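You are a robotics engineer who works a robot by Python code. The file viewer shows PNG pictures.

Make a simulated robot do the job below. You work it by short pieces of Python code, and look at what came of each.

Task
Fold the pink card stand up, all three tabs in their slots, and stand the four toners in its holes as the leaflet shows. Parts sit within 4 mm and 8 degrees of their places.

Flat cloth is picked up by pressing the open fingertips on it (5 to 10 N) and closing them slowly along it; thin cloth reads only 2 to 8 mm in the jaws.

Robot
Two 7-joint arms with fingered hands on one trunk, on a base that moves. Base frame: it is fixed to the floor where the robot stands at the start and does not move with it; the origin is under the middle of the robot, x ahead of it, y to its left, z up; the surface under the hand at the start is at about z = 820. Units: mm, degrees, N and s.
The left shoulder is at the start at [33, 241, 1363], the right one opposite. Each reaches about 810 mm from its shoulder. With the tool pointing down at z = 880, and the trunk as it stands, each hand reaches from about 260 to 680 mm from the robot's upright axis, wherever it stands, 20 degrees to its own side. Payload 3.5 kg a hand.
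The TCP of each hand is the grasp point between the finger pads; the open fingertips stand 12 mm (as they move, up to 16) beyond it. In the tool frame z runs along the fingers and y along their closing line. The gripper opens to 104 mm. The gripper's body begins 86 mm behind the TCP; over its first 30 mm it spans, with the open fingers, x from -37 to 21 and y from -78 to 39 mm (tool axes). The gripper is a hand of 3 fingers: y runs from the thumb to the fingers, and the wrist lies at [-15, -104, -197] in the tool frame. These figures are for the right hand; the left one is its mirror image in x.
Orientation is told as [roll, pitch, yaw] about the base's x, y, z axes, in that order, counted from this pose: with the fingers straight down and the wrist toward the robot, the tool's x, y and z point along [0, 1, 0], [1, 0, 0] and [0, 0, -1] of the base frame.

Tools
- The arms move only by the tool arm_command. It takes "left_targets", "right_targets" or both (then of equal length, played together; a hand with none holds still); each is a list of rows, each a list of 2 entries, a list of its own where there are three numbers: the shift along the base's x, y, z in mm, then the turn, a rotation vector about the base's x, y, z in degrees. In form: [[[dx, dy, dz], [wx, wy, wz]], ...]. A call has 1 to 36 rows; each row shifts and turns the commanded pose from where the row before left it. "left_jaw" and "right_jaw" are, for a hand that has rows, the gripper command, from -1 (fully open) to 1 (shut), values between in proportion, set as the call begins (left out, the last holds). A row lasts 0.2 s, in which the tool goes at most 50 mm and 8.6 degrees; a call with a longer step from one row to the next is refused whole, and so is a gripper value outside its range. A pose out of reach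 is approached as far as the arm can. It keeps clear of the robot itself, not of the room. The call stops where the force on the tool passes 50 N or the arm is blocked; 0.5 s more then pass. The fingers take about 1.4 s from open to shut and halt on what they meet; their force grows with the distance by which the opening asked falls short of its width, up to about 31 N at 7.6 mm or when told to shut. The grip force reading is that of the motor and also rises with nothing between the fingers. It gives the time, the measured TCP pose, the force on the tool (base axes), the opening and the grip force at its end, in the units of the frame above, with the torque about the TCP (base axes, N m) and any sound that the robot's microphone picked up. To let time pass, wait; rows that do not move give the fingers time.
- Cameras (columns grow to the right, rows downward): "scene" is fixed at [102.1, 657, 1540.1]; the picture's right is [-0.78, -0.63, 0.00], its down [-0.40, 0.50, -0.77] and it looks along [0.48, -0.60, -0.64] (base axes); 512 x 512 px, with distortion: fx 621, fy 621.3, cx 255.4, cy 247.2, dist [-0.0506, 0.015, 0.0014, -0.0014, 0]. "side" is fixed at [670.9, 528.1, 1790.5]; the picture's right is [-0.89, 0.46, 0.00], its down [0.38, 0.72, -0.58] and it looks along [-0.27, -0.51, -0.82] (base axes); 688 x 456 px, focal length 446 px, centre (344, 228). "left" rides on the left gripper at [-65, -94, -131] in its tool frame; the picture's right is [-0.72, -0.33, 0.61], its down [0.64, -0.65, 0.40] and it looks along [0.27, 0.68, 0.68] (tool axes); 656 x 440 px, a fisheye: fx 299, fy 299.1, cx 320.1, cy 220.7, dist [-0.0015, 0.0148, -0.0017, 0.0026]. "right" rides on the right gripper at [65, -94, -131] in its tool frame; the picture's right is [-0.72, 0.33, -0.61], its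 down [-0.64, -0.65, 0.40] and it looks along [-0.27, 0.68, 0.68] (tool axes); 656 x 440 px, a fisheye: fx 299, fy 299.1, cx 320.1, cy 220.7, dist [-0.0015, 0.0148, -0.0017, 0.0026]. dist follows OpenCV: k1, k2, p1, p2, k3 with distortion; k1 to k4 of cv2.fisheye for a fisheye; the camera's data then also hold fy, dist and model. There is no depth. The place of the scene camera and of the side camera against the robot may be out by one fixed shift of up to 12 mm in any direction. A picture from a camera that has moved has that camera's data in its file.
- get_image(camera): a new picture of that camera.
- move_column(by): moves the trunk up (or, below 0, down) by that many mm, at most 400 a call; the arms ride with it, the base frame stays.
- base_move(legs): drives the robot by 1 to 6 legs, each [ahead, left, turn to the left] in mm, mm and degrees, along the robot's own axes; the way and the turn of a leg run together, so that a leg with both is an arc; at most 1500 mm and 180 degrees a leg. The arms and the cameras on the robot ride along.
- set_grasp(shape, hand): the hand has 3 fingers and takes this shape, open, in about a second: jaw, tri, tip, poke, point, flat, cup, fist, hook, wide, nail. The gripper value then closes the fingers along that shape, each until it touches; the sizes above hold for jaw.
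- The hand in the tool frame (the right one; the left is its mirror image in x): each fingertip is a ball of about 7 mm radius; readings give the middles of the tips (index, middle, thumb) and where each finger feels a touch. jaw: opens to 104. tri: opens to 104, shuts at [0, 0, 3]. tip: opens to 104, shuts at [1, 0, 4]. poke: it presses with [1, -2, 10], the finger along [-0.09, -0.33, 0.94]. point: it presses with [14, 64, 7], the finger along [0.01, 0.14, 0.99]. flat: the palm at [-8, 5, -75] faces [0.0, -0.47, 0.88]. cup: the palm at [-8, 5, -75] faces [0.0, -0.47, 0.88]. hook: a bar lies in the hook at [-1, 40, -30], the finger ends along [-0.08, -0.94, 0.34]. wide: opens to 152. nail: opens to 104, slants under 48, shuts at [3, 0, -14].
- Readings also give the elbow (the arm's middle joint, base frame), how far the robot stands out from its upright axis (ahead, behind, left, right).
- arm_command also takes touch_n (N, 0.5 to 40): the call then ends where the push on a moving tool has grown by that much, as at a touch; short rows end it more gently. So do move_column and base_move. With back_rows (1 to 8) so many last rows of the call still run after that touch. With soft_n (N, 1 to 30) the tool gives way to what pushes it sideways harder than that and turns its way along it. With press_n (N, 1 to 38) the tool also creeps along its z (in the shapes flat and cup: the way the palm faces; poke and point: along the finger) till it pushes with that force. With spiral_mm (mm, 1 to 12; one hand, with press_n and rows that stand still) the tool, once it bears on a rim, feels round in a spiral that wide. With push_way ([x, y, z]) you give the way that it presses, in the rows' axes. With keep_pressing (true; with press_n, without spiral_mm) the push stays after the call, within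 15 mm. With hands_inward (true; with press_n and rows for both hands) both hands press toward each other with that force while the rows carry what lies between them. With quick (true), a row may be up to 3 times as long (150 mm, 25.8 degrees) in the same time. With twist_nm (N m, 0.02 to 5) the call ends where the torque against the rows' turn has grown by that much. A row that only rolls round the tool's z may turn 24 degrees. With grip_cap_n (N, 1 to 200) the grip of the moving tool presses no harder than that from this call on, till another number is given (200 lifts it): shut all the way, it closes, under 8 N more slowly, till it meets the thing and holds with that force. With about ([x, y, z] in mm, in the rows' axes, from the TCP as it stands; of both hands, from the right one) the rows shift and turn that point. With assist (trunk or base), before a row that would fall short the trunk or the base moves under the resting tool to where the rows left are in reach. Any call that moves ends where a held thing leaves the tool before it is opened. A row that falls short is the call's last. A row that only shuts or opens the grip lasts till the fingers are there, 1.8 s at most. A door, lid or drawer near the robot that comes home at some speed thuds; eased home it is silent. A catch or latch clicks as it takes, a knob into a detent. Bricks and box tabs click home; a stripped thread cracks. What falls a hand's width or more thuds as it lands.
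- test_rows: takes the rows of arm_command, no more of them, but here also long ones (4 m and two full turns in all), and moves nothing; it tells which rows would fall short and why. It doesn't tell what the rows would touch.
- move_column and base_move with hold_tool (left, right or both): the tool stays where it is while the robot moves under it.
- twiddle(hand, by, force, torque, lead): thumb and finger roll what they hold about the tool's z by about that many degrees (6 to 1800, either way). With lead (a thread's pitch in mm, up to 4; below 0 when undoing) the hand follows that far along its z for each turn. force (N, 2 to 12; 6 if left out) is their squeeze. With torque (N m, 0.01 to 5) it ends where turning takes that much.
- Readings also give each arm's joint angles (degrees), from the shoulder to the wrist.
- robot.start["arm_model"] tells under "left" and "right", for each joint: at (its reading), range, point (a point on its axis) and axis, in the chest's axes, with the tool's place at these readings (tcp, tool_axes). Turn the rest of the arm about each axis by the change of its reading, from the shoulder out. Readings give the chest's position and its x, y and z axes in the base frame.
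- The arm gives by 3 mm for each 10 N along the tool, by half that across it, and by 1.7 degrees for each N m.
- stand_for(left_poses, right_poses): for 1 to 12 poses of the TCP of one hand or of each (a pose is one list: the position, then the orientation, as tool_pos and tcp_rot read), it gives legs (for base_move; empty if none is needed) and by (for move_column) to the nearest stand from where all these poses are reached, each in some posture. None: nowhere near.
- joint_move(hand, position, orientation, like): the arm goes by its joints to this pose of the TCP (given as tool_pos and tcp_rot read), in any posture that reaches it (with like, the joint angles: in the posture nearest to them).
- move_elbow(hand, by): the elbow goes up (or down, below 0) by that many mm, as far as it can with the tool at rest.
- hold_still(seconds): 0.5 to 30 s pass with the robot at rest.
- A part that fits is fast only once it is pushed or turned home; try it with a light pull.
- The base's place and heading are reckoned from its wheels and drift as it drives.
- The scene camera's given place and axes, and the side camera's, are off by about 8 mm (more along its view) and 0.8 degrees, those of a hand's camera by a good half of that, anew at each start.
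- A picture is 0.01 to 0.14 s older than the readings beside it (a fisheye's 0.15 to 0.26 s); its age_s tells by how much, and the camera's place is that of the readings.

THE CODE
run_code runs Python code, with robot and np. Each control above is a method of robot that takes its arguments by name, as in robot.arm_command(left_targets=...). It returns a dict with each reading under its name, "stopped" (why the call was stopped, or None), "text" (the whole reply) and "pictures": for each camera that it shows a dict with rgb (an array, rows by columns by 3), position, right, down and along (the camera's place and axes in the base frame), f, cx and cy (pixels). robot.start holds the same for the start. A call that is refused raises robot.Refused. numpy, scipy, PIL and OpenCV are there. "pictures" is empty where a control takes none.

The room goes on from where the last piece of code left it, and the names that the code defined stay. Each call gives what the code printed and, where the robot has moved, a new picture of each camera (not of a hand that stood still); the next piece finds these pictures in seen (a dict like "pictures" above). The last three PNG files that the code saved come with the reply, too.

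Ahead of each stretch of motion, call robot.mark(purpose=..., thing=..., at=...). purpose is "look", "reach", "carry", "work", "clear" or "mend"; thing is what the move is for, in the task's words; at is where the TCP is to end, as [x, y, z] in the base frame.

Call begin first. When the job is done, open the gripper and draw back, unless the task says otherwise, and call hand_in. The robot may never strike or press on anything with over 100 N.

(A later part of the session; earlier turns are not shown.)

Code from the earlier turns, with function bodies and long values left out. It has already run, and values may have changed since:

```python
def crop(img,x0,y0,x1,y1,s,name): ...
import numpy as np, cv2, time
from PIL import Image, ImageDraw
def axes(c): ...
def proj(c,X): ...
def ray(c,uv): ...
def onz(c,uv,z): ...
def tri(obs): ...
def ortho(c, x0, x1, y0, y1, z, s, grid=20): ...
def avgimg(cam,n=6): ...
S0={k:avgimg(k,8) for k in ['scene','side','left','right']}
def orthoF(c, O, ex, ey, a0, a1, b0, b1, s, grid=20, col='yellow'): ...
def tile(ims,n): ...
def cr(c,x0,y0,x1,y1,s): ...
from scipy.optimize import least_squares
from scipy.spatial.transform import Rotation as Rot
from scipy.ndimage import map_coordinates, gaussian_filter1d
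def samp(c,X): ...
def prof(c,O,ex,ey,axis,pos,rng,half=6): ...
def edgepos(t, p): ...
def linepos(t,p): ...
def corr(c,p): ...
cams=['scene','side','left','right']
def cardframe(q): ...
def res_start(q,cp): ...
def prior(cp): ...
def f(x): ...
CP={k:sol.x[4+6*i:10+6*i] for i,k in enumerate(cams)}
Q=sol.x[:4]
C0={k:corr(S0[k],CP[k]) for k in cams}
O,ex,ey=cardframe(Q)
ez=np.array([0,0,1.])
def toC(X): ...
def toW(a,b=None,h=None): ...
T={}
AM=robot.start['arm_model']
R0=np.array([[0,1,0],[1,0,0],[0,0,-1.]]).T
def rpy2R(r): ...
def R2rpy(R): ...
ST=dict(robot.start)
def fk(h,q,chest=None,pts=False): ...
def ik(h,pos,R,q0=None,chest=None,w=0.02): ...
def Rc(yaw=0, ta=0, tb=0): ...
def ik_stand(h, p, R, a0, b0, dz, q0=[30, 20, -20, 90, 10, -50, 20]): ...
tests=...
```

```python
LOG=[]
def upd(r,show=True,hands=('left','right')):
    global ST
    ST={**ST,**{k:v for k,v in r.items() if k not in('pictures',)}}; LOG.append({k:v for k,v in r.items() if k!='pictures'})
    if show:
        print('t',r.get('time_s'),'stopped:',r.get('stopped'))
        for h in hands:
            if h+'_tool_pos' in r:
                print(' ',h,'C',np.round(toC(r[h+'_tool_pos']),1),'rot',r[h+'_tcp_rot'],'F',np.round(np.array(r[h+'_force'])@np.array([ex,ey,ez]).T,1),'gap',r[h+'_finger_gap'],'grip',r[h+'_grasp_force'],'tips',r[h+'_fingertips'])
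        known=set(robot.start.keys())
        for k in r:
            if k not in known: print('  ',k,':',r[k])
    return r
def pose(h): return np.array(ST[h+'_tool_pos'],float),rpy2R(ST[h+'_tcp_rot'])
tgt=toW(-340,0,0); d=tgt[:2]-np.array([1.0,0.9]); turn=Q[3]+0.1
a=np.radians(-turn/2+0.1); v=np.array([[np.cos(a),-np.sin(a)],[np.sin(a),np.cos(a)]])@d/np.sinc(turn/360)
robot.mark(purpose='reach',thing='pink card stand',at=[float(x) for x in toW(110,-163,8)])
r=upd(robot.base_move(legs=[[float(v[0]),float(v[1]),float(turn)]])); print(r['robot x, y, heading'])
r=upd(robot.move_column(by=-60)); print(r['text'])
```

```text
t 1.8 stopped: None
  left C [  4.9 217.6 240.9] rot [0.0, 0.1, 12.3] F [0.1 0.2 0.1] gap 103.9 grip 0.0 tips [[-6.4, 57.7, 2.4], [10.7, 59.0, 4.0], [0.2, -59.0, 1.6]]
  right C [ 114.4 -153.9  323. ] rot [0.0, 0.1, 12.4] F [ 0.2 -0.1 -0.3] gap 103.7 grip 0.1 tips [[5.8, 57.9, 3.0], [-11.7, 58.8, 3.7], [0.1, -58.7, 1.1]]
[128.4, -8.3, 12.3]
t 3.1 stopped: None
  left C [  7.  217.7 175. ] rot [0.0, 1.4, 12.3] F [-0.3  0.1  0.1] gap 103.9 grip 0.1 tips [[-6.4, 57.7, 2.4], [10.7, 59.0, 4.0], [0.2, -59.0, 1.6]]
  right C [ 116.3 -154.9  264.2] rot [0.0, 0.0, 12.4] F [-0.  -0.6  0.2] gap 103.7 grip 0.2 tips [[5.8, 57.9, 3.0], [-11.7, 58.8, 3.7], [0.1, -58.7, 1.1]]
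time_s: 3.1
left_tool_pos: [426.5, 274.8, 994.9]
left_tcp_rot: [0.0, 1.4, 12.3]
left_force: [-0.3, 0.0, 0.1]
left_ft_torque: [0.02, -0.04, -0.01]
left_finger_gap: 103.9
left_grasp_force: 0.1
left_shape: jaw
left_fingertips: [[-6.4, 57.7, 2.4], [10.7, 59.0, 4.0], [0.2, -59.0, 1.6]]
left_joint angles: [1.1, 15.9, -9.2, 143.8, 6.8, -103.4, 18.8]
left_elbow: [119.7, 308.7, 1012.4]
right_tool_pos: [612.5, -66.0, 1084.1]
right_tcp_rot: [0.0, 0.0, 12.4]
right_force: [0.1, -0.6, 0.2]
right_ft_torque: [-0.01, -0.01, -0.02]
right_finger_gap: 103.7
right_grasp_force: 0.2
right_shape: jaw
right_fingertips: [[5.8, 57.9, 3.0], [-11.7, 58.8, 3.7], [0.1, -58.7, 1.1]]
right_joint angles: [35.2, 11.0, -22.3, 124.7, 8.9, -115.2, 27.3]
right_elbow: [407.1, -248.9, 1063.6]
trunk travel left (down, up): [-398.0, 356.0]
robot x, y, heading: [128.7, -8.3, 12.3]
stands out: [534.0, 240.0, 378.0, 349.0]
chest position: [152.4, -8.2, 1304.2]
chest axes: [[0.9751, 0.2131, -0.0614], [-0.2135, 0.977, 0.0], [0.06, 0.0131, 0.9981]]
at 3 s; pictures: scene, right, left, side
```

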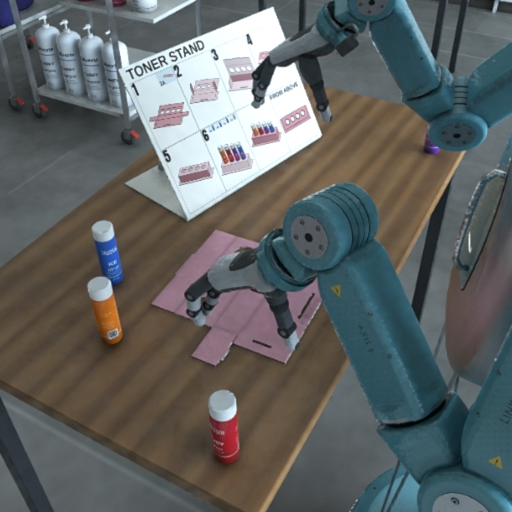

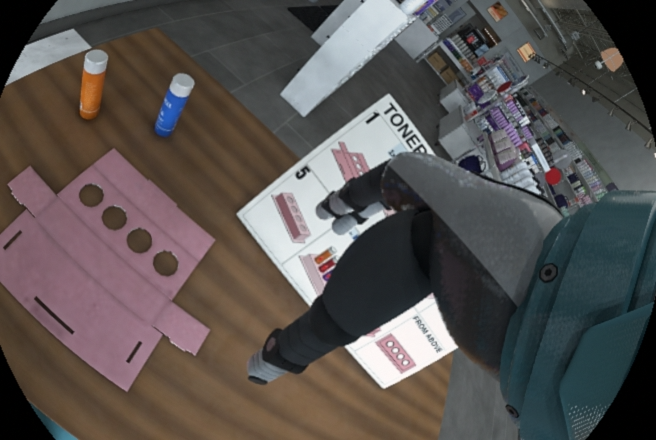

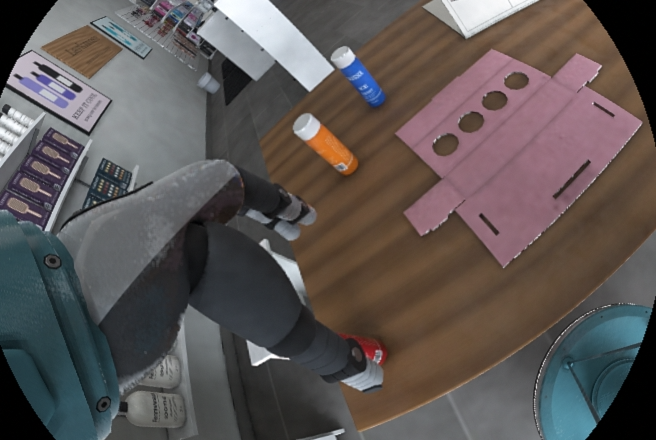

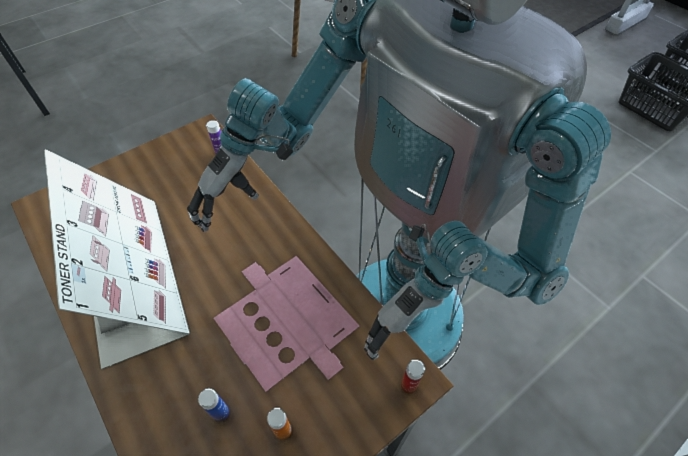

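```python
def smooth(n):
    t=np.arange(0,n+1)/n
    if n<4: return t
    return 0.5*t+0.5*(t*t*(3-2*t))
def rows_from(poses,start):
    p,R=start; rows=[]
    for p2,R2 in poses:
        rows.append([[float(x) for x in p2-p],[float(x) for x in np.degrees(Rot.from_matrix(R2@R.T).as_rotvec())]]); p,R=p2,R2
    return rows
def path(start,wps,n=None,v=40,w=7,blend=True):
    # wps: list of (pos,R); resampled by cost, corners rounded
    pts=[start]+list(wps)
    L=[max(np.linalg.norm(b[0]-a[0])/v,np.degrees(Rot.from_matrix(b[1]@a[1].T).magnitude())/w,1e-6) for a,b in zip(pts,pts[1:])]
    cum=np.r_[0,np.cumsum(L)]
    if n is None: n=max(1,int(np.ceil(cum[-1]*(1.2 if cum[-1]>3 else 1))))
    out=[]
    for s in smooth(n)[1:]*cum[-1]:
        i=min(np.searchsorted(cum,s-1e-9)-1,len(L)-1); i=max(i,0); f=(s-cum[i])/L[i]; a,b=pts[i],pts[i+1]
        out.append((a[0]+f*(b[0]-a[0]),Rot.from_rotvec(f*Rot.from_matrix(b[1]@a[1].T).as_rotvec()).as_matrix()@a[1]))
    return out
def build(L=None,Rr=None,v=40,w=7,n=None):
    W={h:x for h,x in(('left',L),('right',Rr)) if x is not None}
    if n is None: n=max(len(path(pose(h),x,None,v,w)) for h,x in W.items())
    return {h+'_targets':rows_from(path(pose(h),x,n,v,w),pose(h)) for h,x in W.items()}
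def go(L=None,Rr=None,v=40,w=7,n=None,still=0,show=True,**kw):
    a=build(L,Rr,v,w,n)
    for k in a: a[k]+= [[[0,0,0],[0,0,0]]]*still
    return upd(robot.arm_command(**a,**kw),show,hands=[k.split('_')[0] for k in a])
def test(L=None,Rr=None,v=40,w=7,n=None):
    r=robot.test_rows(**build(L,Rr,v,w,n)); print(r['text'])
def jaw(mm): return float(np.clip(1-mm/52,-1,1))
def mark(p,thing,at): robot.mark(purpose=p,thing=thing,at=[float(round(x,1)) for x in at])
def snap(cams=('scene','side','left','right'),n=4): return {k:avgimg(k,n) for k in cams}
S1=snap()
L=[(toW(95,30,45),Rc(0,-12))]; Rr=[(toW(110,-163,45),Rc(0))]
test(L,Rr)
mark('reach','right side flap of the pink card stand',toW(110,-163,8))
upd(robot.set_grasp(shape='nail',hand='left'),False); upd(robot.set_grasp(shape='nail',hand='right'))
r=go(L,Rr,left_jaw=jaw(48),right_jaw=jaw(48)); print(r['text'])
S2=snap()
```

```text
every row is in reach
left fingertips at the last pose, as now bent (base frame): [[611.0, 116.0, 862.0], [608.0, 132.0, 858.0], [495.0, 97.0, 862.0]]
right fingertips at the last pose, as now bent (base frame): [[663.0, -57.0, 860.0], [668.0, -73.0, 859.0], [550.0, -88.0, 861.0]]
t 5.1 stopped: None
  left C [  7.  217.4 173.8] rot [-0.1, 1.4, 12.2] F [ 0.2  0.6 -0.3] gap 97.6 grip 0.0 tips [[1.0, 57.4, 2.1], [9.4, -3.5, -47.0], [-0.5, -60.7, 1.6]]
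  right C [ 117.  -154.2  263.1] rot [0.0, 0.1, 12.4] F [-0.5 -0.6  0.2] gap 98.7 grip 0.1 tips [[0.8, 58.0, 3.3], [-9.3, -3.1, -44.8], [0.1, -58.7, 1.1]]
t 7.3 stopped: None
  left C [96.3 28.9 47.4] rot [-11.8, 0.1, 12.2] F [0.4 0.4 0. ] gap 48.5 grip 0.0 tips [[-0.7, 30.9, -13.4], [9.5, -4.2, -47.4], [-1.1, -31.1, -13.4]]
  right C [ 108.9 -162.9   43.3] rot [0.0, 0.1, 12.4] F [ 0.3 -0.2  0. ] gap 48.8 grip 0.1 tips [[1.5, 31.2, -14.2], [-9.4, -3.8, -47.1], [1.6, -31.2, -13.7]]
   left joints allow a turn about the tool's z of : [170.0, -40.0]
   right joints allow a turn about the tool's z of : [60.0, -210.0]
time_s: 7.3
left_tool_pos: [553.9, 109.3, 867.3]
left_tcp_rot: [-11.8, 0.1, 12.2]
left_force: [0.3, 0.5, 0.0]
left_ft_torque: [0.02, 0.03, 0.0]
left_finger_gap: 48.5
left_grasp_force: 0.0
left_shape: nail
left_fingertips: [[-0.7, 30.9, -13.4], [9.5, -4.2, -47.4], [-1.1, -31.1, -13.4]]
left_joint angles: [18.1, 11.0, -43.9, 100.9, -1.5, -70.4, 51.4]
left_elbow: [206.2, 291.8, 1017.2]
right_tool_pos: [607.0, -75.4, 863.2]
right_tcp_rot: [0.0, 0.1, 12.4]
right_force: [0.3, -0.1, 0.0]
right_ft_torque: [-0.01, 0.01, -0.01]
right_finger_gap: 48.8
right_grasp_force: 0.1
right_shape: nail
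right_fingertips: [[1.5, 31.2, -14.2], [-9.4, -3.8, -47.1], [1.6, -31.2, -13.7]]
right_joint angles: [12.7, 19.2, -30.2, 106.1, 1.0, -72.7, 35.0]
right_elbow: [313.0, -307.6, 1020.9]
left joints allow a turn about the tool's z of: [170.0, -40.0]
right joints allow a turn about the tool's z of: [60.0, -210.0]
trunk travel left (down, up): [-398.0, 356.0]
robot x, y, heading: [128.7, -8.3, 12.3]
stands out: [521.0, 240.0, 344.0, 395.0]
chest position: [152.9, -7.9, 1305.0]
chest axes: [[0.9751, 0.2131, -0.0621], [-0.2135, 0.9769, 0.0], [0.0607, 0.0133, 0.9981]]
at 7 s; pictures: scene, right, left, side
```

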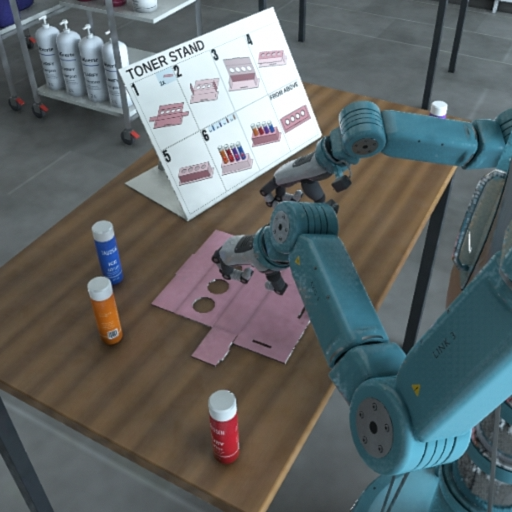

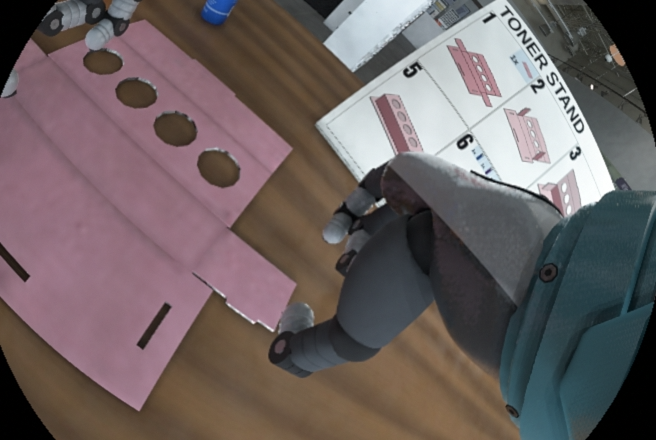

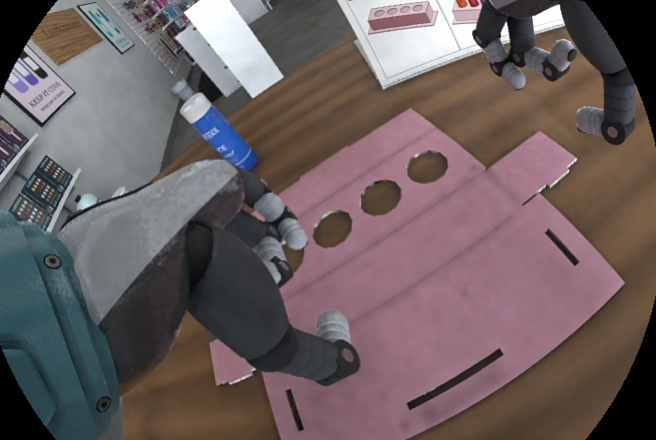

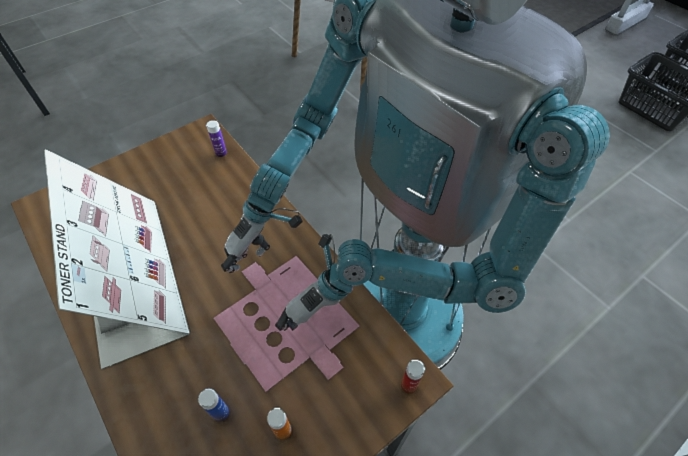

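```python
tile([cr(S2['left'],460,10,650,160,5),cr(S2['right'],240,180,400,390,4),cr(S2['left'],240,180,400,390,4),cr(S2['right'],120,220,310,370,5)],2).save('a.png')
def Cc(S,k): return corr(S[k],CP[k])
tile([orthoF(Cc(S,k),O,ex,ey,-20,270,-190,190,2.3) for S,k in [(S1,'left'),(S1,'right'),(S2,'left'),(S2,'right')]],2).save('b.png')
```

```text
at 7 s; pictures: a.png, b.png
```

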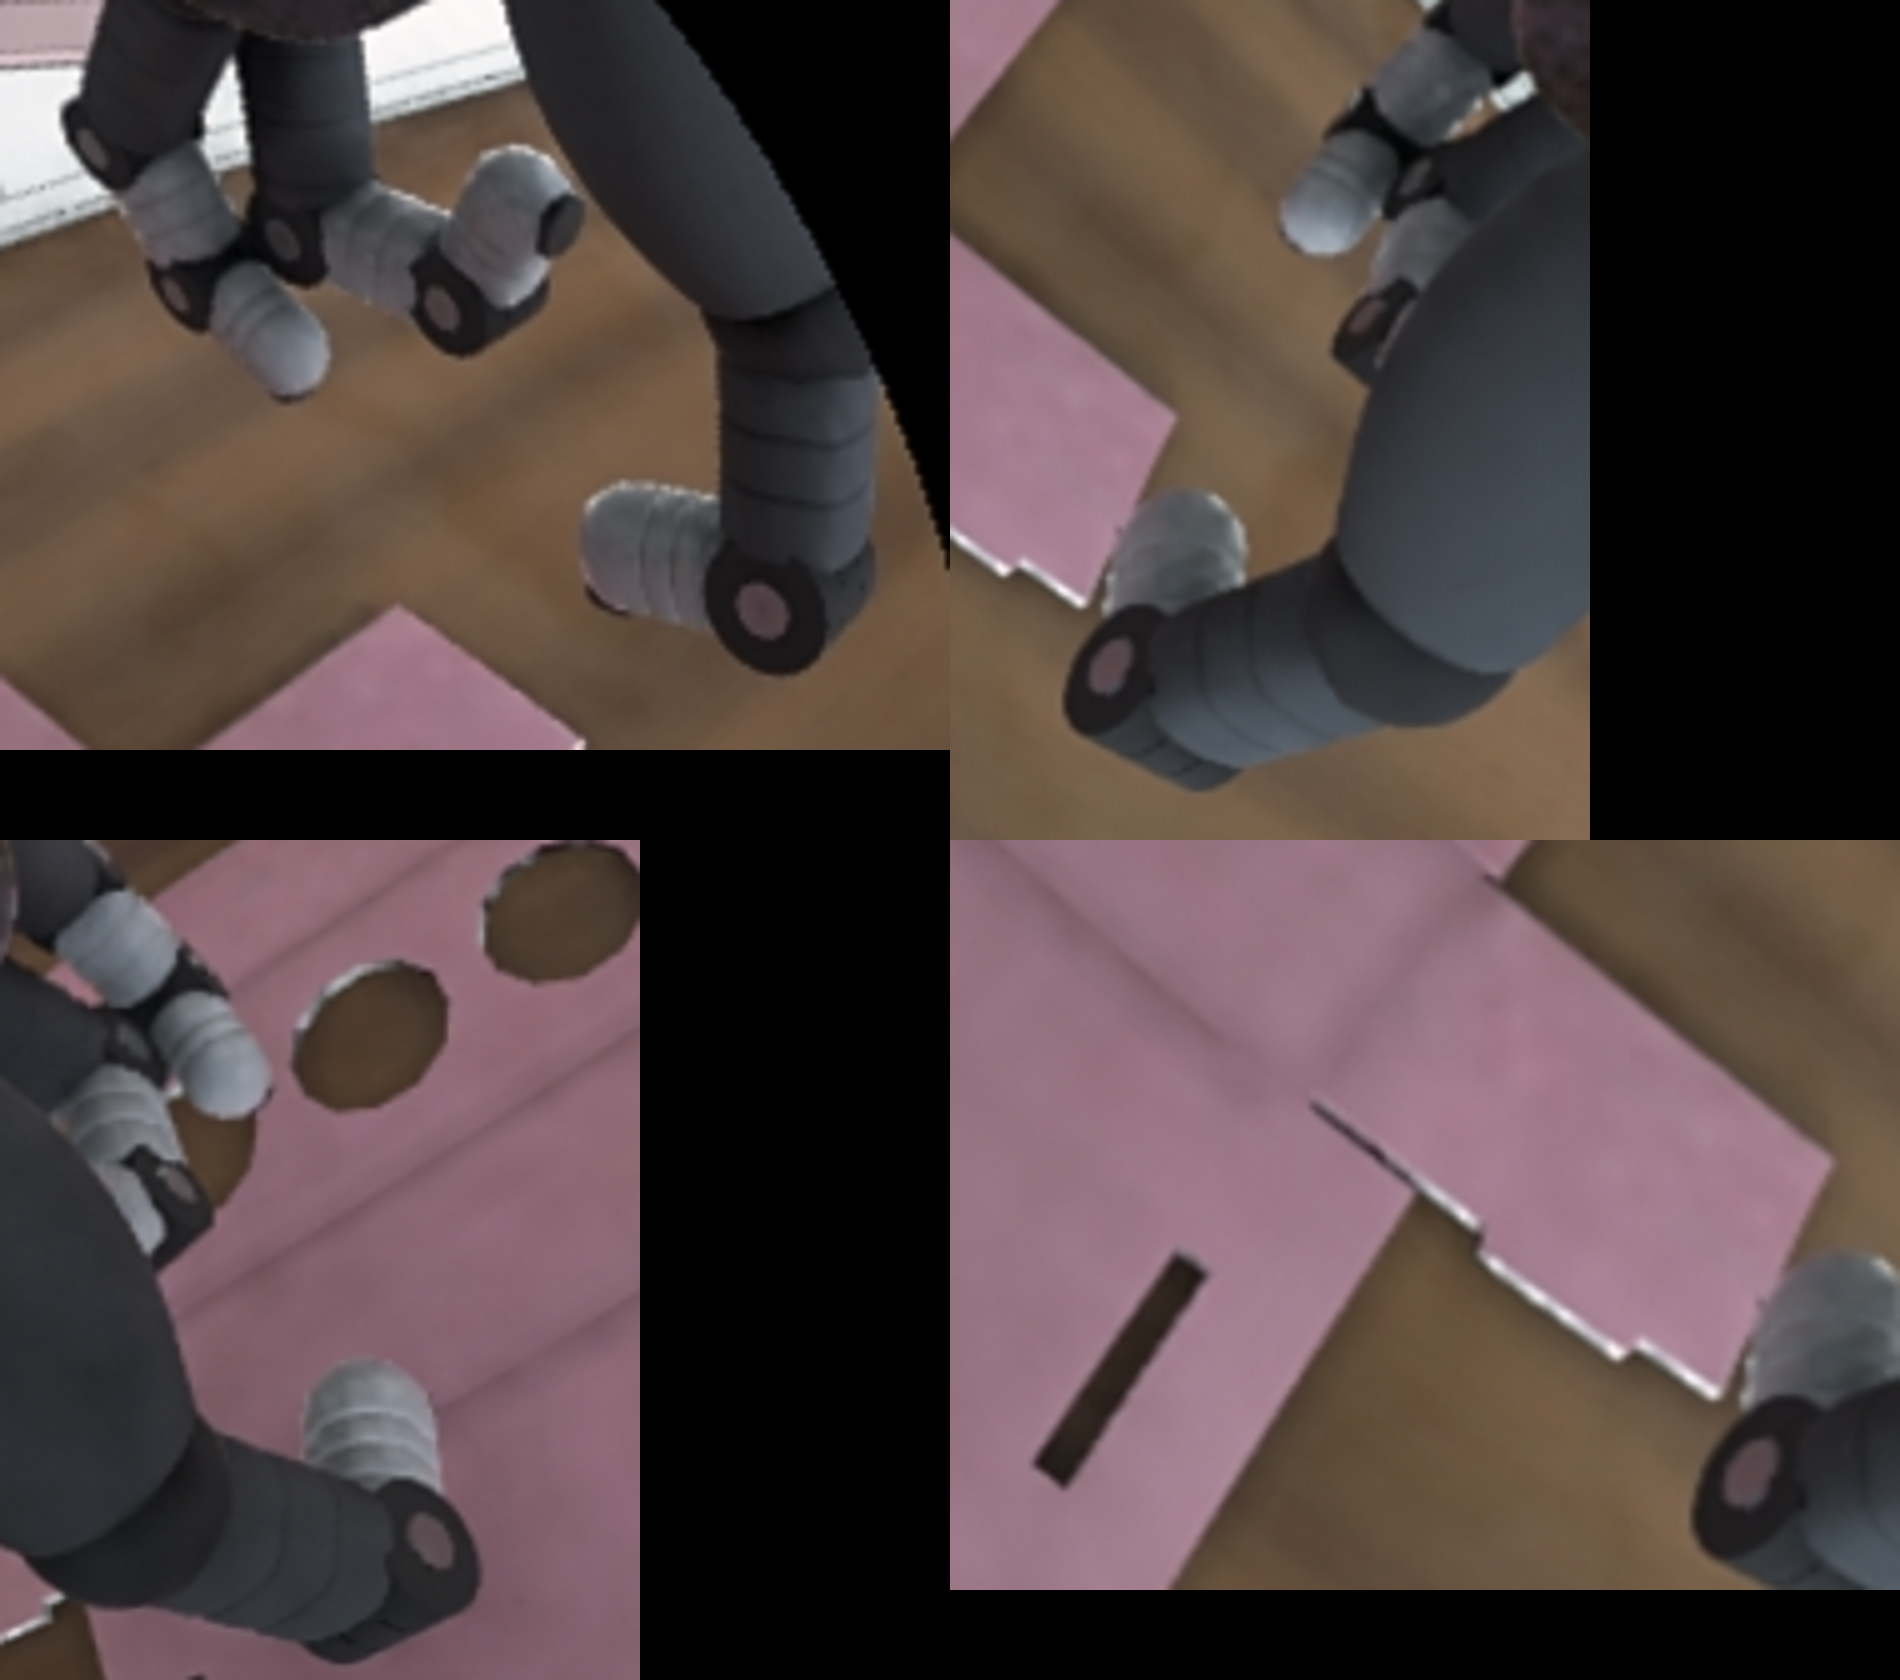

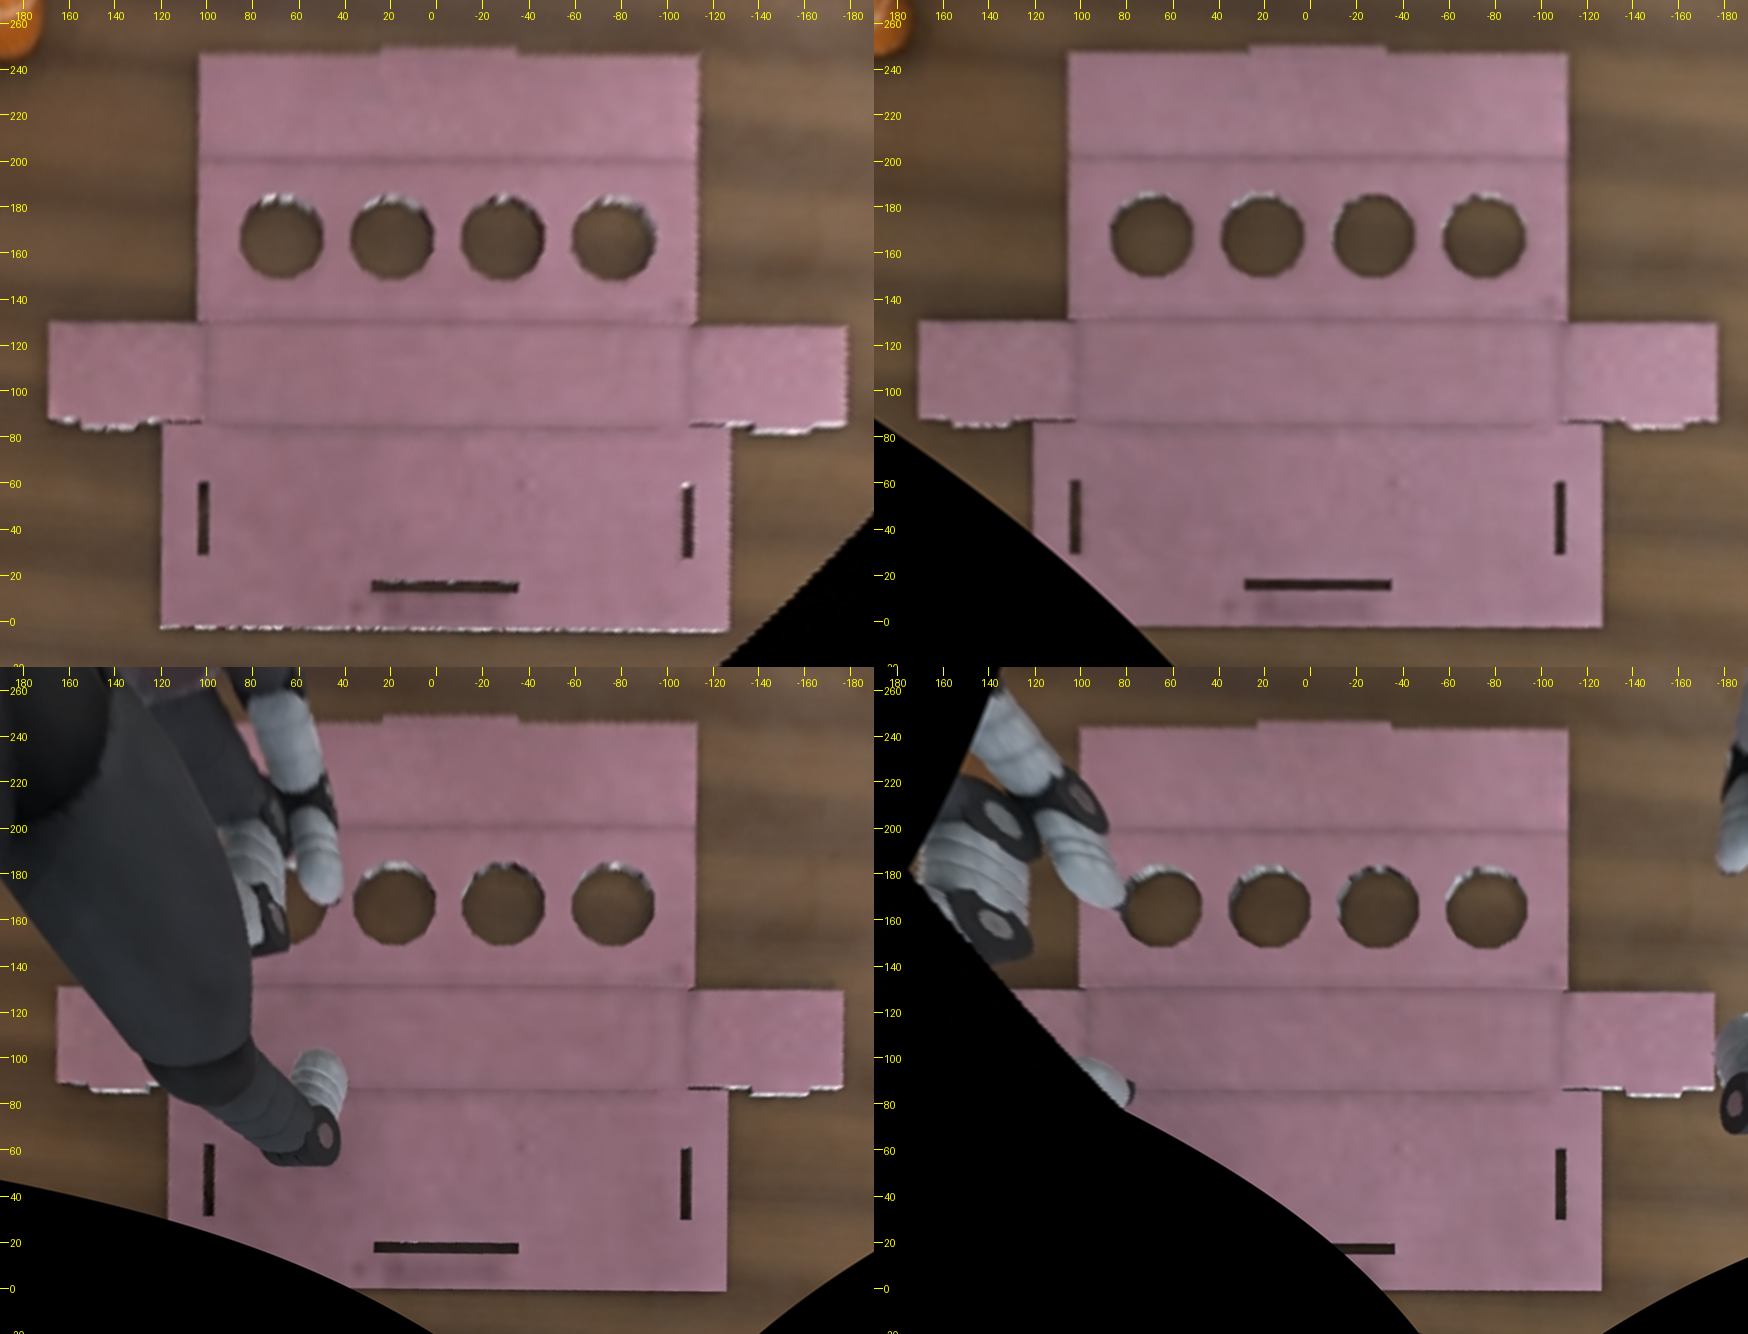

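```python
def pinkness(rgb):
    rgb=rgb.astype(float); return rgb[...,2]-0.85*rgb[...,1]   # pink high, wood/dark/grey low
def extract(c,segs,rad=4,step=4.0,chan='blue'):
    # segs: (name,P0,P1,inward_vec or None,kind) in world ; returns list (name,t,uv)
    img=c['rgb'].astype(float); H,W=img.shape[:2]; out=[]
    B=img[...,2]; S=img.sum(2)
    for name,P0,P1,inw,kind in segs:
        u0,u1=proj(c,P0),proj(c,P1); n=max(2,int(np.linalg.norm(u1-u0)/step))
        for t in (np.arange(n)+.5)/n:
            X=P0+t*(P1-P0)
            if (X-c['position'])@c['along']<-20: continue
            u=proj(c,X); tg=proj(c,X+(P1-P0)/np.linalg.norm(P1-P0))-u; tg/=np.linalg.norm(tg); nr=np.array([-tg[1],tg[0]])
            if not(6<u[0]<W-7 and 6<u[1]<H-7): continue
            if inw is not None and (proj(c,X+inw)-u)@nr<0: nr=-nr
            s=np.arange(-rad-2,rad+2.01,.25); pts=u+s[None,:,None]*nr+np.array([-1.5,-.5,.5,1.5])[:,None,None]*tg
            col=np.stack([map_coordinates(img[...,i],[pts[...,1],pts[...,0]],order=1,mode='nearest') for i in range(3)],-1).mean(0)
            ispink=lambda q:(q[0]>q[1]*1.15)&(q[2]>q[1]*1.0)&(q[0]>50)
            if kind=='e':
                g=np.gradient(gaussian_filter1d(col[:,2],2)); i=np.argmax(g[8:-8])+8
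                if g[i]<1.2 or i<=8 or i>=len(s)-9: continue
                if not ispink(col[min(i+7,len(s)-1)]) or ispink(col[max(i-7,0)]) or col[max(i-7,0)].sum()<40: continue
                w=np.maximum(g[i-6:i+7]-.3*g[i],0); d=(s[i-6:i+7]*w).sum()/w.sum()
            else:
                if not(ispink(col[0]) and ispink(col[-1])): continue
                v=gaussian_filter1d(col.sum(1),2); v=v-np.linspace(v[0],v[-1],len(v)); i=np.argmin(v)
                if v[i]>-8 or i<6 or i>len(s)-7: continue
                w=np.maximum(-v+.4*v[i],0); d=(s*w).sum()/w.sum()
            out.append((name,t,u+d*nr))
    return out
D=dict(front=-0.3,slotF=18.0,cr1=86.5,cr2=131.7,cr3=201.8,far=247.5,tab=250.7,flapfar=130.8,flapnear=88,floor=123,slot=104.8,crs=104.6,end=172.6,top=108,sw=2.3,s0=31.5,s1=62.5,sF=31.3)
def flat_segs(D):
    A=np.array([1.,0,0]);B=np.array([0,1.,0]); S=[]
    def la(n,a,b0,b1,inw,k): S.append((n,np.array([a,b0,0.]),np.array([a,b1,0.]),inw,k))
    def lb(n,b,a0,a1,inw,k): S.append((n,np.array([a0,b,0.]),np.array([a1,b,0.]),inw,k))
    la('front',D['front'],-118,118,A,'e'); la('sF0',D['slotF']-D['sw'],-28,28,-A,'e'); la('sF1',D['slotF']+D['sw'],-28,28,A,'e')
    for n in('cr1','cr2','cr3'): la(n,D[n],-95,95,None,'l')
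    la('tab',D['tab'],-25,25,-A,'e')
    for s in(1,-1):
        t='L' if s>0 else 'R'
        la('far'+t,D['far'],s*35,s*103,-A,'e'); la('flapfar'+t,D['flapfar'],s*114,s*168,-A,'e')
        lb('floor'+t,s*D['floor'],4,82,-s*B,'e'); lb('end'+t,s*D['end'],92,127,-s*B,'e'); lb('top'+t,s*D['top'],137,243,-s*B,'e')
        lb('so'+t,s*(D['slot']+D['sw']),35,59,s*B,'e'); lb('si'+t,s*(D['slot']-D['sw']),35,59,-s*B,'e')
        lb('crs'+t,s*D['crs'],94,125,None,'l')
    return S
def w_segs(S,q):
    O_,a,b=cardframe(q); M=np.array([a,b,ez])
    return [(n,O_+p0@M,O_+p1@M,None if i is None else i@M,k) for n,p0,p1,i,k in S]
def far_only(c,S): # keep edges whose cut face is turned away from the camera (slots always)
    return [s for s in S if s[3] is None or s[0][0]=='s' or (c['position']-(s[1]+s[2])/2)@s[3]>0]
def seg_res(c,S,obs):
    d={s[0]:s for s in S}
    P0=np.array([d[o[0]][1] for o in obs]);P1=np.array([d[o[0]][2] for o in obs]); t=np.array([o[1] for o in obs])[:,None]; uv=np.array([o[2] for o in obs])
    X=P0+t*(P1-P0); T_=(P1-P0)/np.linalg.norm(P1-P0,axis=1)[:,None]; u=proj(c,X); tg=proj(c,X+T_)-u; tg/=np.linalg.norm(tg,axis=1)[:,None]
    return (uv-u)[:,1]*tg[:,0]-(uv-u)[:,0]*tg[:,1]
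def fit_view(c,q,S):
    # per-view 6-dof refinement to get good edge points
    p=np.zeros(6)
    for rad in(7,4,2.5):
        cc=corr(c,p); W=w_segs(S,q); obs=extract(cc,far_only(cc,W),rad)
        p=least_squares(lambda p:np.r_[seg_res(corr(c,p),W,obs),p[:3]/10,p[3:]],p,loss='soft_l1',f_scale=.5).x
    r=seg_res(corr(c,p),W,obs); return obs,p,np.median(np.abs(r))
Q1=np.r_[toW(-1.2,-3.8,0),Q[3]]
V=[]
for nm,S,k,q in [('0',S0,k,Q) for k in cams]+[(n,S,k,Q1) for n,S in(('1',S1),('2',S2)) for k in('left','right')]:
    obs,p,e=fit_view(Cc(S,k),q,flat_segs(D)); V.append((nm,k,S[k],obs)); print(nm,k,len(obs),np.round(p,2),round(e,2))
keys=['front','slotF','cr2','cr3','far','tab','flapfar','floor','slot','crs','end','top','sw']
def unpack(x):
    d=dict(D); d.update(zip(keys,x[:len(keys)])); x=x[len(keys):]
    q1=x[:4]; q0=np.r_[x[4],x[5],x[2],x[6]]; cp={k:x[7+6*i:13+6*i] for i,k in enumerate(cams)}; e=x[31:].reshape(-1,6)
    return d,q0,q1,cp,e
def f(x):
    d,q0,q1,cp,e=unpack(x); S=flat_segs(d); r=[]
    for i,(nm,k,c,obs) in enumerate(V):
        r.append(seg_res(corr(c,cp[k]+e[i]),w_segs(S,q0 if nm=='0' else q1),obs)/0.7)
    return np.r_[np.concatenate(r),prior(cp),(e/np.array([.5,.5,.5,.1,.1,.1])).ravel(),(q1[2]-822)/5,(q0-q1)[[0,1]]/5,(x[:len(keys)]-[D[k] for k in keys])/2]
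x0=np.r_[[D[k] for k in keys],Q1,Q[[0,1,3]],np.concatenate([CP[k] for k in cams]),np.zeros(6*len(V))]
sol=least_squares(f,x0,loss='soft_l1',f_scale=1.5); d,q0,q1,cp,e=unpack(sol.x)
print({k:round(v,1) for k,v in d.items()}); print(q0,q1); print({k:np.round(v,2) for k,v in cp.items()}); print(np.round(e,2))
print(np.sqrt(np.diag(np.linalg.inv(sol.jac.T@sol.jac)))[len(keys):len(keys)+4])
```

```text
0 scene 110 [ 0.18  1.69 -0.31 -0.09  0.02 -0.01] 0.12
0 side 105 [ 3.18  1.84  3.93 -0.05  0.18 -0.13] 0.1
0 left 167 [-0.22 -0.25  0.18  0.03 -0.02  0.01] 0.13
0 right 173 [ 0.47 -0.1   0.83 -0.    0.09 -0.01] 0.12
1 left 222 [ 1.02 -1.84  2.01  0.29 -0.    0.19] 0.17
1 right 300 [-0.17  1.08  3.   -0.06  0.16  0.03] 0.12
2 left 419 [ 0.53 -1.74 -1.9   0.52  0.36 -0.01] 0.16
2 right 375 [ 0.95  0.37 -1.85 -0.28 -0.07  0.02] 0.14
{'front': np.float64(-1.2), 'slotF': np.float64(17.0), 'cr1': 86.5, 'cr2': np.float64(132.6), 'cr3': np.float64(203.5), 'far': np.float64(249.8), 'tab': np.float64(253.0), 'flapfar': np.float64(132.0), 'flapnear': 88, 'floor': np.float64(124.1), 'slot': np.float64(105.8), 'crs': np.float64(105.6), 'end': np.float64(174.3), 'top': np.float64(108.9), 'sw': np.float64(2.4), 's0': 31.5, 's1': 62.5, 'sF': 31.3}
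[469.83397568  61.1471396  817.02076803  12.37546411] [467.09198652  57.27345985 817.02076803  12.15614206]
{'scene': array([ -0.69,   2.99, -15.65,   0.21,   0.57,  -0.36]), 'side': array([ 3.88,  1.27,  0.67,  0.  , -0.12,  0.27]), 'left': array([ 0.91, -1.29,  1.46,  0.3 ,  0.36,  0.03]), 'right': array([ 2.73, -0.56, -2.18, -0.07, -0.24, -0.24])}
[[-0.    0.02 -0.04  0.01  0.01 -0.01]
 [ 0.02  0.01  0.    0.   -0.    0.01]
 [-0.02 -0.1  -0.21 -0.09 -0.01  0.02]
 [ 0.17 -0.16 -0.12 -0.05 -0.   -0.04]
 [ 0.1  -0.19  0.72  0.06 -0.    0.02]
 [-0.65  0.09  0.95  0.08 -0.01  0.02]
 [-0.04  0.25 -0.31  0.05  0.05 -0.04]
 [ 0.49  0.05 -0.74 -0.04 -0.01 -0.  ]]
[2.11437418 1.80813502 2.1329206  0.1693853 ]
at 7 s; pictures: none, as the robot has not moved
```

```python
SOLX=sol.x.copy(); D,Q0,Q,CP,_=unpack(sol.x); O,ex,ey=cardframe(Q)
print([np.round(toC(pose(h)[0]),1) for h in('left','right')])
mark('reach','pink card stand, to hold it down; right side flap',toW(110,-165,-6))
r=go([(toW(90,25,5),Rc(0,-12))],[(toW(110,-164.5,6),Rc(0))],v=20)
mark('work','hold the pink card stand down',toW(90,25,-6))
r=upd(robot.arm_command(left_targets=[[[0,0,0],[0,0,0]]]*2,press_n=6,push_way=[0,0,-1],keep_pressing=True)); print(r['text'][:900])
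S3=snap(('left','right'))
```

```text
[array([95.8, 32.6, 50.3]), array([ 108.8, -159.2,   46.2])]
t 8.4 stopped: None
  left C [89.9 25.8  2.6] rot [-12.3, 0.1, 12.2] F [-0.6 -0.2  0. ] gap 48.5 grip 0.1 tips [[-0.7, 30.9, -13.4], [9.5, -4.2, -47.4], [-1.1, -31.1, -13.4]]
  right C [ 110.8 -165.4    6.4] rot [0.0, 0.1, 11.9] F [ 0.9 -0.8  0. ] gap 48.8 grip 0.1 tips [[1.5, 31.2, -14.2], [-9.4, -3.8, -47.1], [1.6, -31.2, -13.7]]
   left joints allow a turn about the tool's z of : [60.0, -30.0]
   right joints allow a turn about the tool's z of : [50.0, -150.0]
t 9.3 stopped: None
  left C [89.4 25.7  0.8] rot [-12.3, 0.1, 12.2] F [-0.6  1.5  6.2] gap 47.3 grip 0.1 tips [[-0.7, 30.9, -13.4], [9.5, -4.2, -47.4], [-1.0, -31.9, -13.4]]
  right C [ 110.4 -165.3    6.4] rot [-0.1, 0.0, 11.9] F [ 0.9 -0.2  0.4] gap 48.8 grip 0.0 tips [[1.5, 31.2, -14.2], [-9.4, -3.8, -47.1], [1.6, -31.2, -13.7]]
   left_mean force : [-0.73, 0.37, 4.12]
   left_still pressing with : 6
   left_touch : [None, None, [1.5, -25.3, -5.9]]
   right_mean force : [-0.2, -0.16, 0.2]
   left joints allow a turn about the tool's z of : [60.0, -30.0]
time_s: 9.3
left_tool_pos: [549.1, 101.2, 817.8]
left_tcp_rot: [-12.3, 0.1, 12.2]
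left_force: [-0.9, 1.3, 6.2]
left_mean force: [-0.73, 0.37, 4.12]
left_still pressing with: 6
left_ft_torque: [-0.02, 0.18, -0.06]
left_finger_gap: 47.3
left_grasp_force: 0.1
left_shape: nail
left_fingertips: [[-0.7, 30.9, -13.4], [9.5, -4.2, -47.4], [-1.0, -31.9, -13.4]]
left_touch: [-, -, [1.5, -25.3, -5.9]]
left_joint angles: [16.1, 10.2, -45.6, 92.7, -4.5, -61.0, 54.1]
left_elbow: [193.8, 281.6, 1014.4]
right_tool_pos: [609.8, -81.1, 823.4]
right_tcp_rot: [-0.1, 0.0, 11.9]
right_force: [0.9, 0.0, 0.4]
right_mean force: [-0.2, -0.16, 0.2]
right_ft_torque: [-0.02, 0.0, -0.03]
right_finger_gap: 48.8
right_grasp_force: 0.0
right_shape: nail
right_fingertips: [[1.5, 31.2, -14.2], [-9.4, -3.8, -47.1], [1.6, -31.2, -13.7]]
right_joint angles: [11.4, 18.5, -30.5, 98.9, -0.8, -65.0, 35.9]
right_elbow: [304.1, -3
at 9 s; pictures: scene, right, left, side
```

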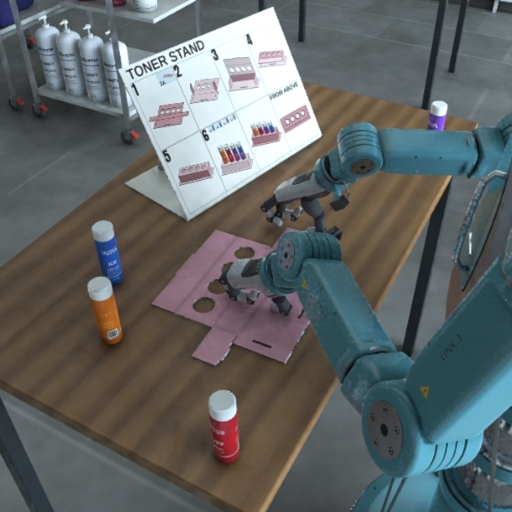

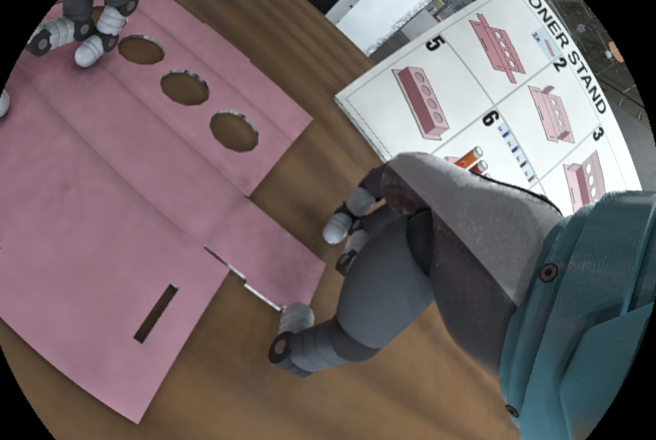

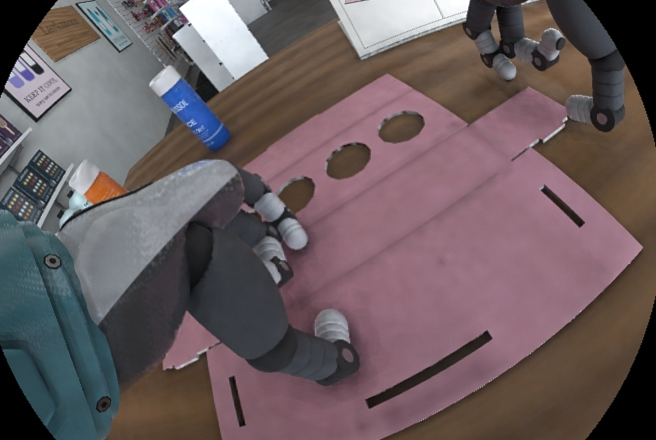

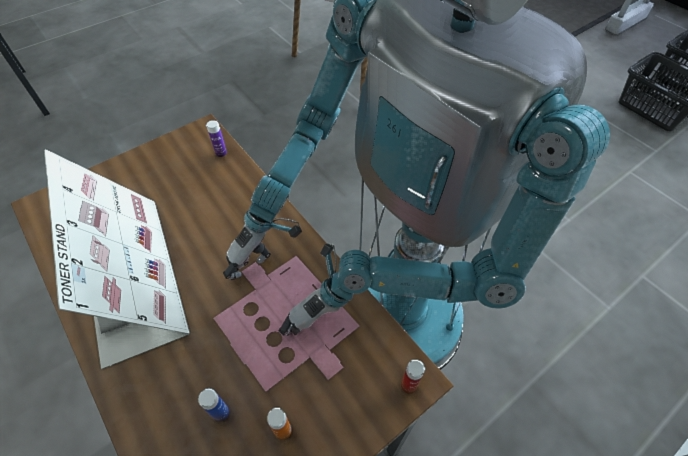

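```python
def tips(h,st=None):
    st=ST if st is None else st
    return np.array(st[h+'_tool_pos'])+np.array(st[h+'_fingertips'])@rpy2R(st[h+'_tcp_rot']).T
def overlay(c,box,s,segs=(),balls=(),pts=(),col='lime'):
    x0,y0,x1,y1=[int(v) for v in box]; x0=max(x0,0);y0=max(y0,0); im=cr(c,x0,y0,x1,y1,s); d=ImageDraw.Draw(im)
    tf=lambda u:((np.asarray(u)+.5-[x0,y0])*s)
    for sg in segs:
        X=sg[1]+np.linspace(0,1,12)[:,None]*(sg[2]-sg[1]); d.line([tuple(p) for p in tf(proj(c,X))],fill=col,width=1)
    for X,rad in balls:
        v=X-c['position']; v/=np.linalg.norm(v); a=np.cross(v,[.3,.2,1]); a/=np.linalg.norm(a); b=np.cross(v,a); t=np.linspace(0,2*np.pi,30)[:,None]
        d.line([tuple(p) for p in tf(proj(c,X+rad*(np.cos(t)*a+np.sin(t)*b)))],fill='yellow',width=1)
    for X in pts:
        u=tf(proj(c,X)); d.ellipse([u[0]-2,u[1]-2,u[0]+2,u[1]+2],fill='red')
    return im
ST3=dict(ST)
B=[(x,7) for h in('left','right') for x in tips(h)]
Wg=w_segs(flat_segs(D),Q)
tile([overlay(Cc(S3,'left'),(470,20,630,150),6,Wg,B),overlay(Cc(S3,'right'),(230,205,390,345),6,Wg,B),overlay(Cc(S3,'left'),(230,205,390,345),6,Wg,B),overlay(Cc(S3,'right'),(0,0,160,130),6,Wg,B)],2).save('a.png')
for k in('left','right'):
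    p,R=pose(k); print(k,(S3[k]['position']-p)@R, axes(S3[k])@R)
```

```text
left [ -63.75297908  -93.63059444 -133.11096665] [[-0.71887151 -0.32519369  0.61438816]
 [ 0.64154185 -0.6506898   0.40623495]
 [ 0.26767107  0.68618645  0.67638773]]
right [  64.44737175  -92.55285856 -130.3126803 ] [[-0.71951056  0.32505981 -0.61371058]
 [-0.64011976 -0.6531532   0.40452143]
 [-0.26935337  0.68390571  0.67802783]]
at 9 s; pictures: a.png
```

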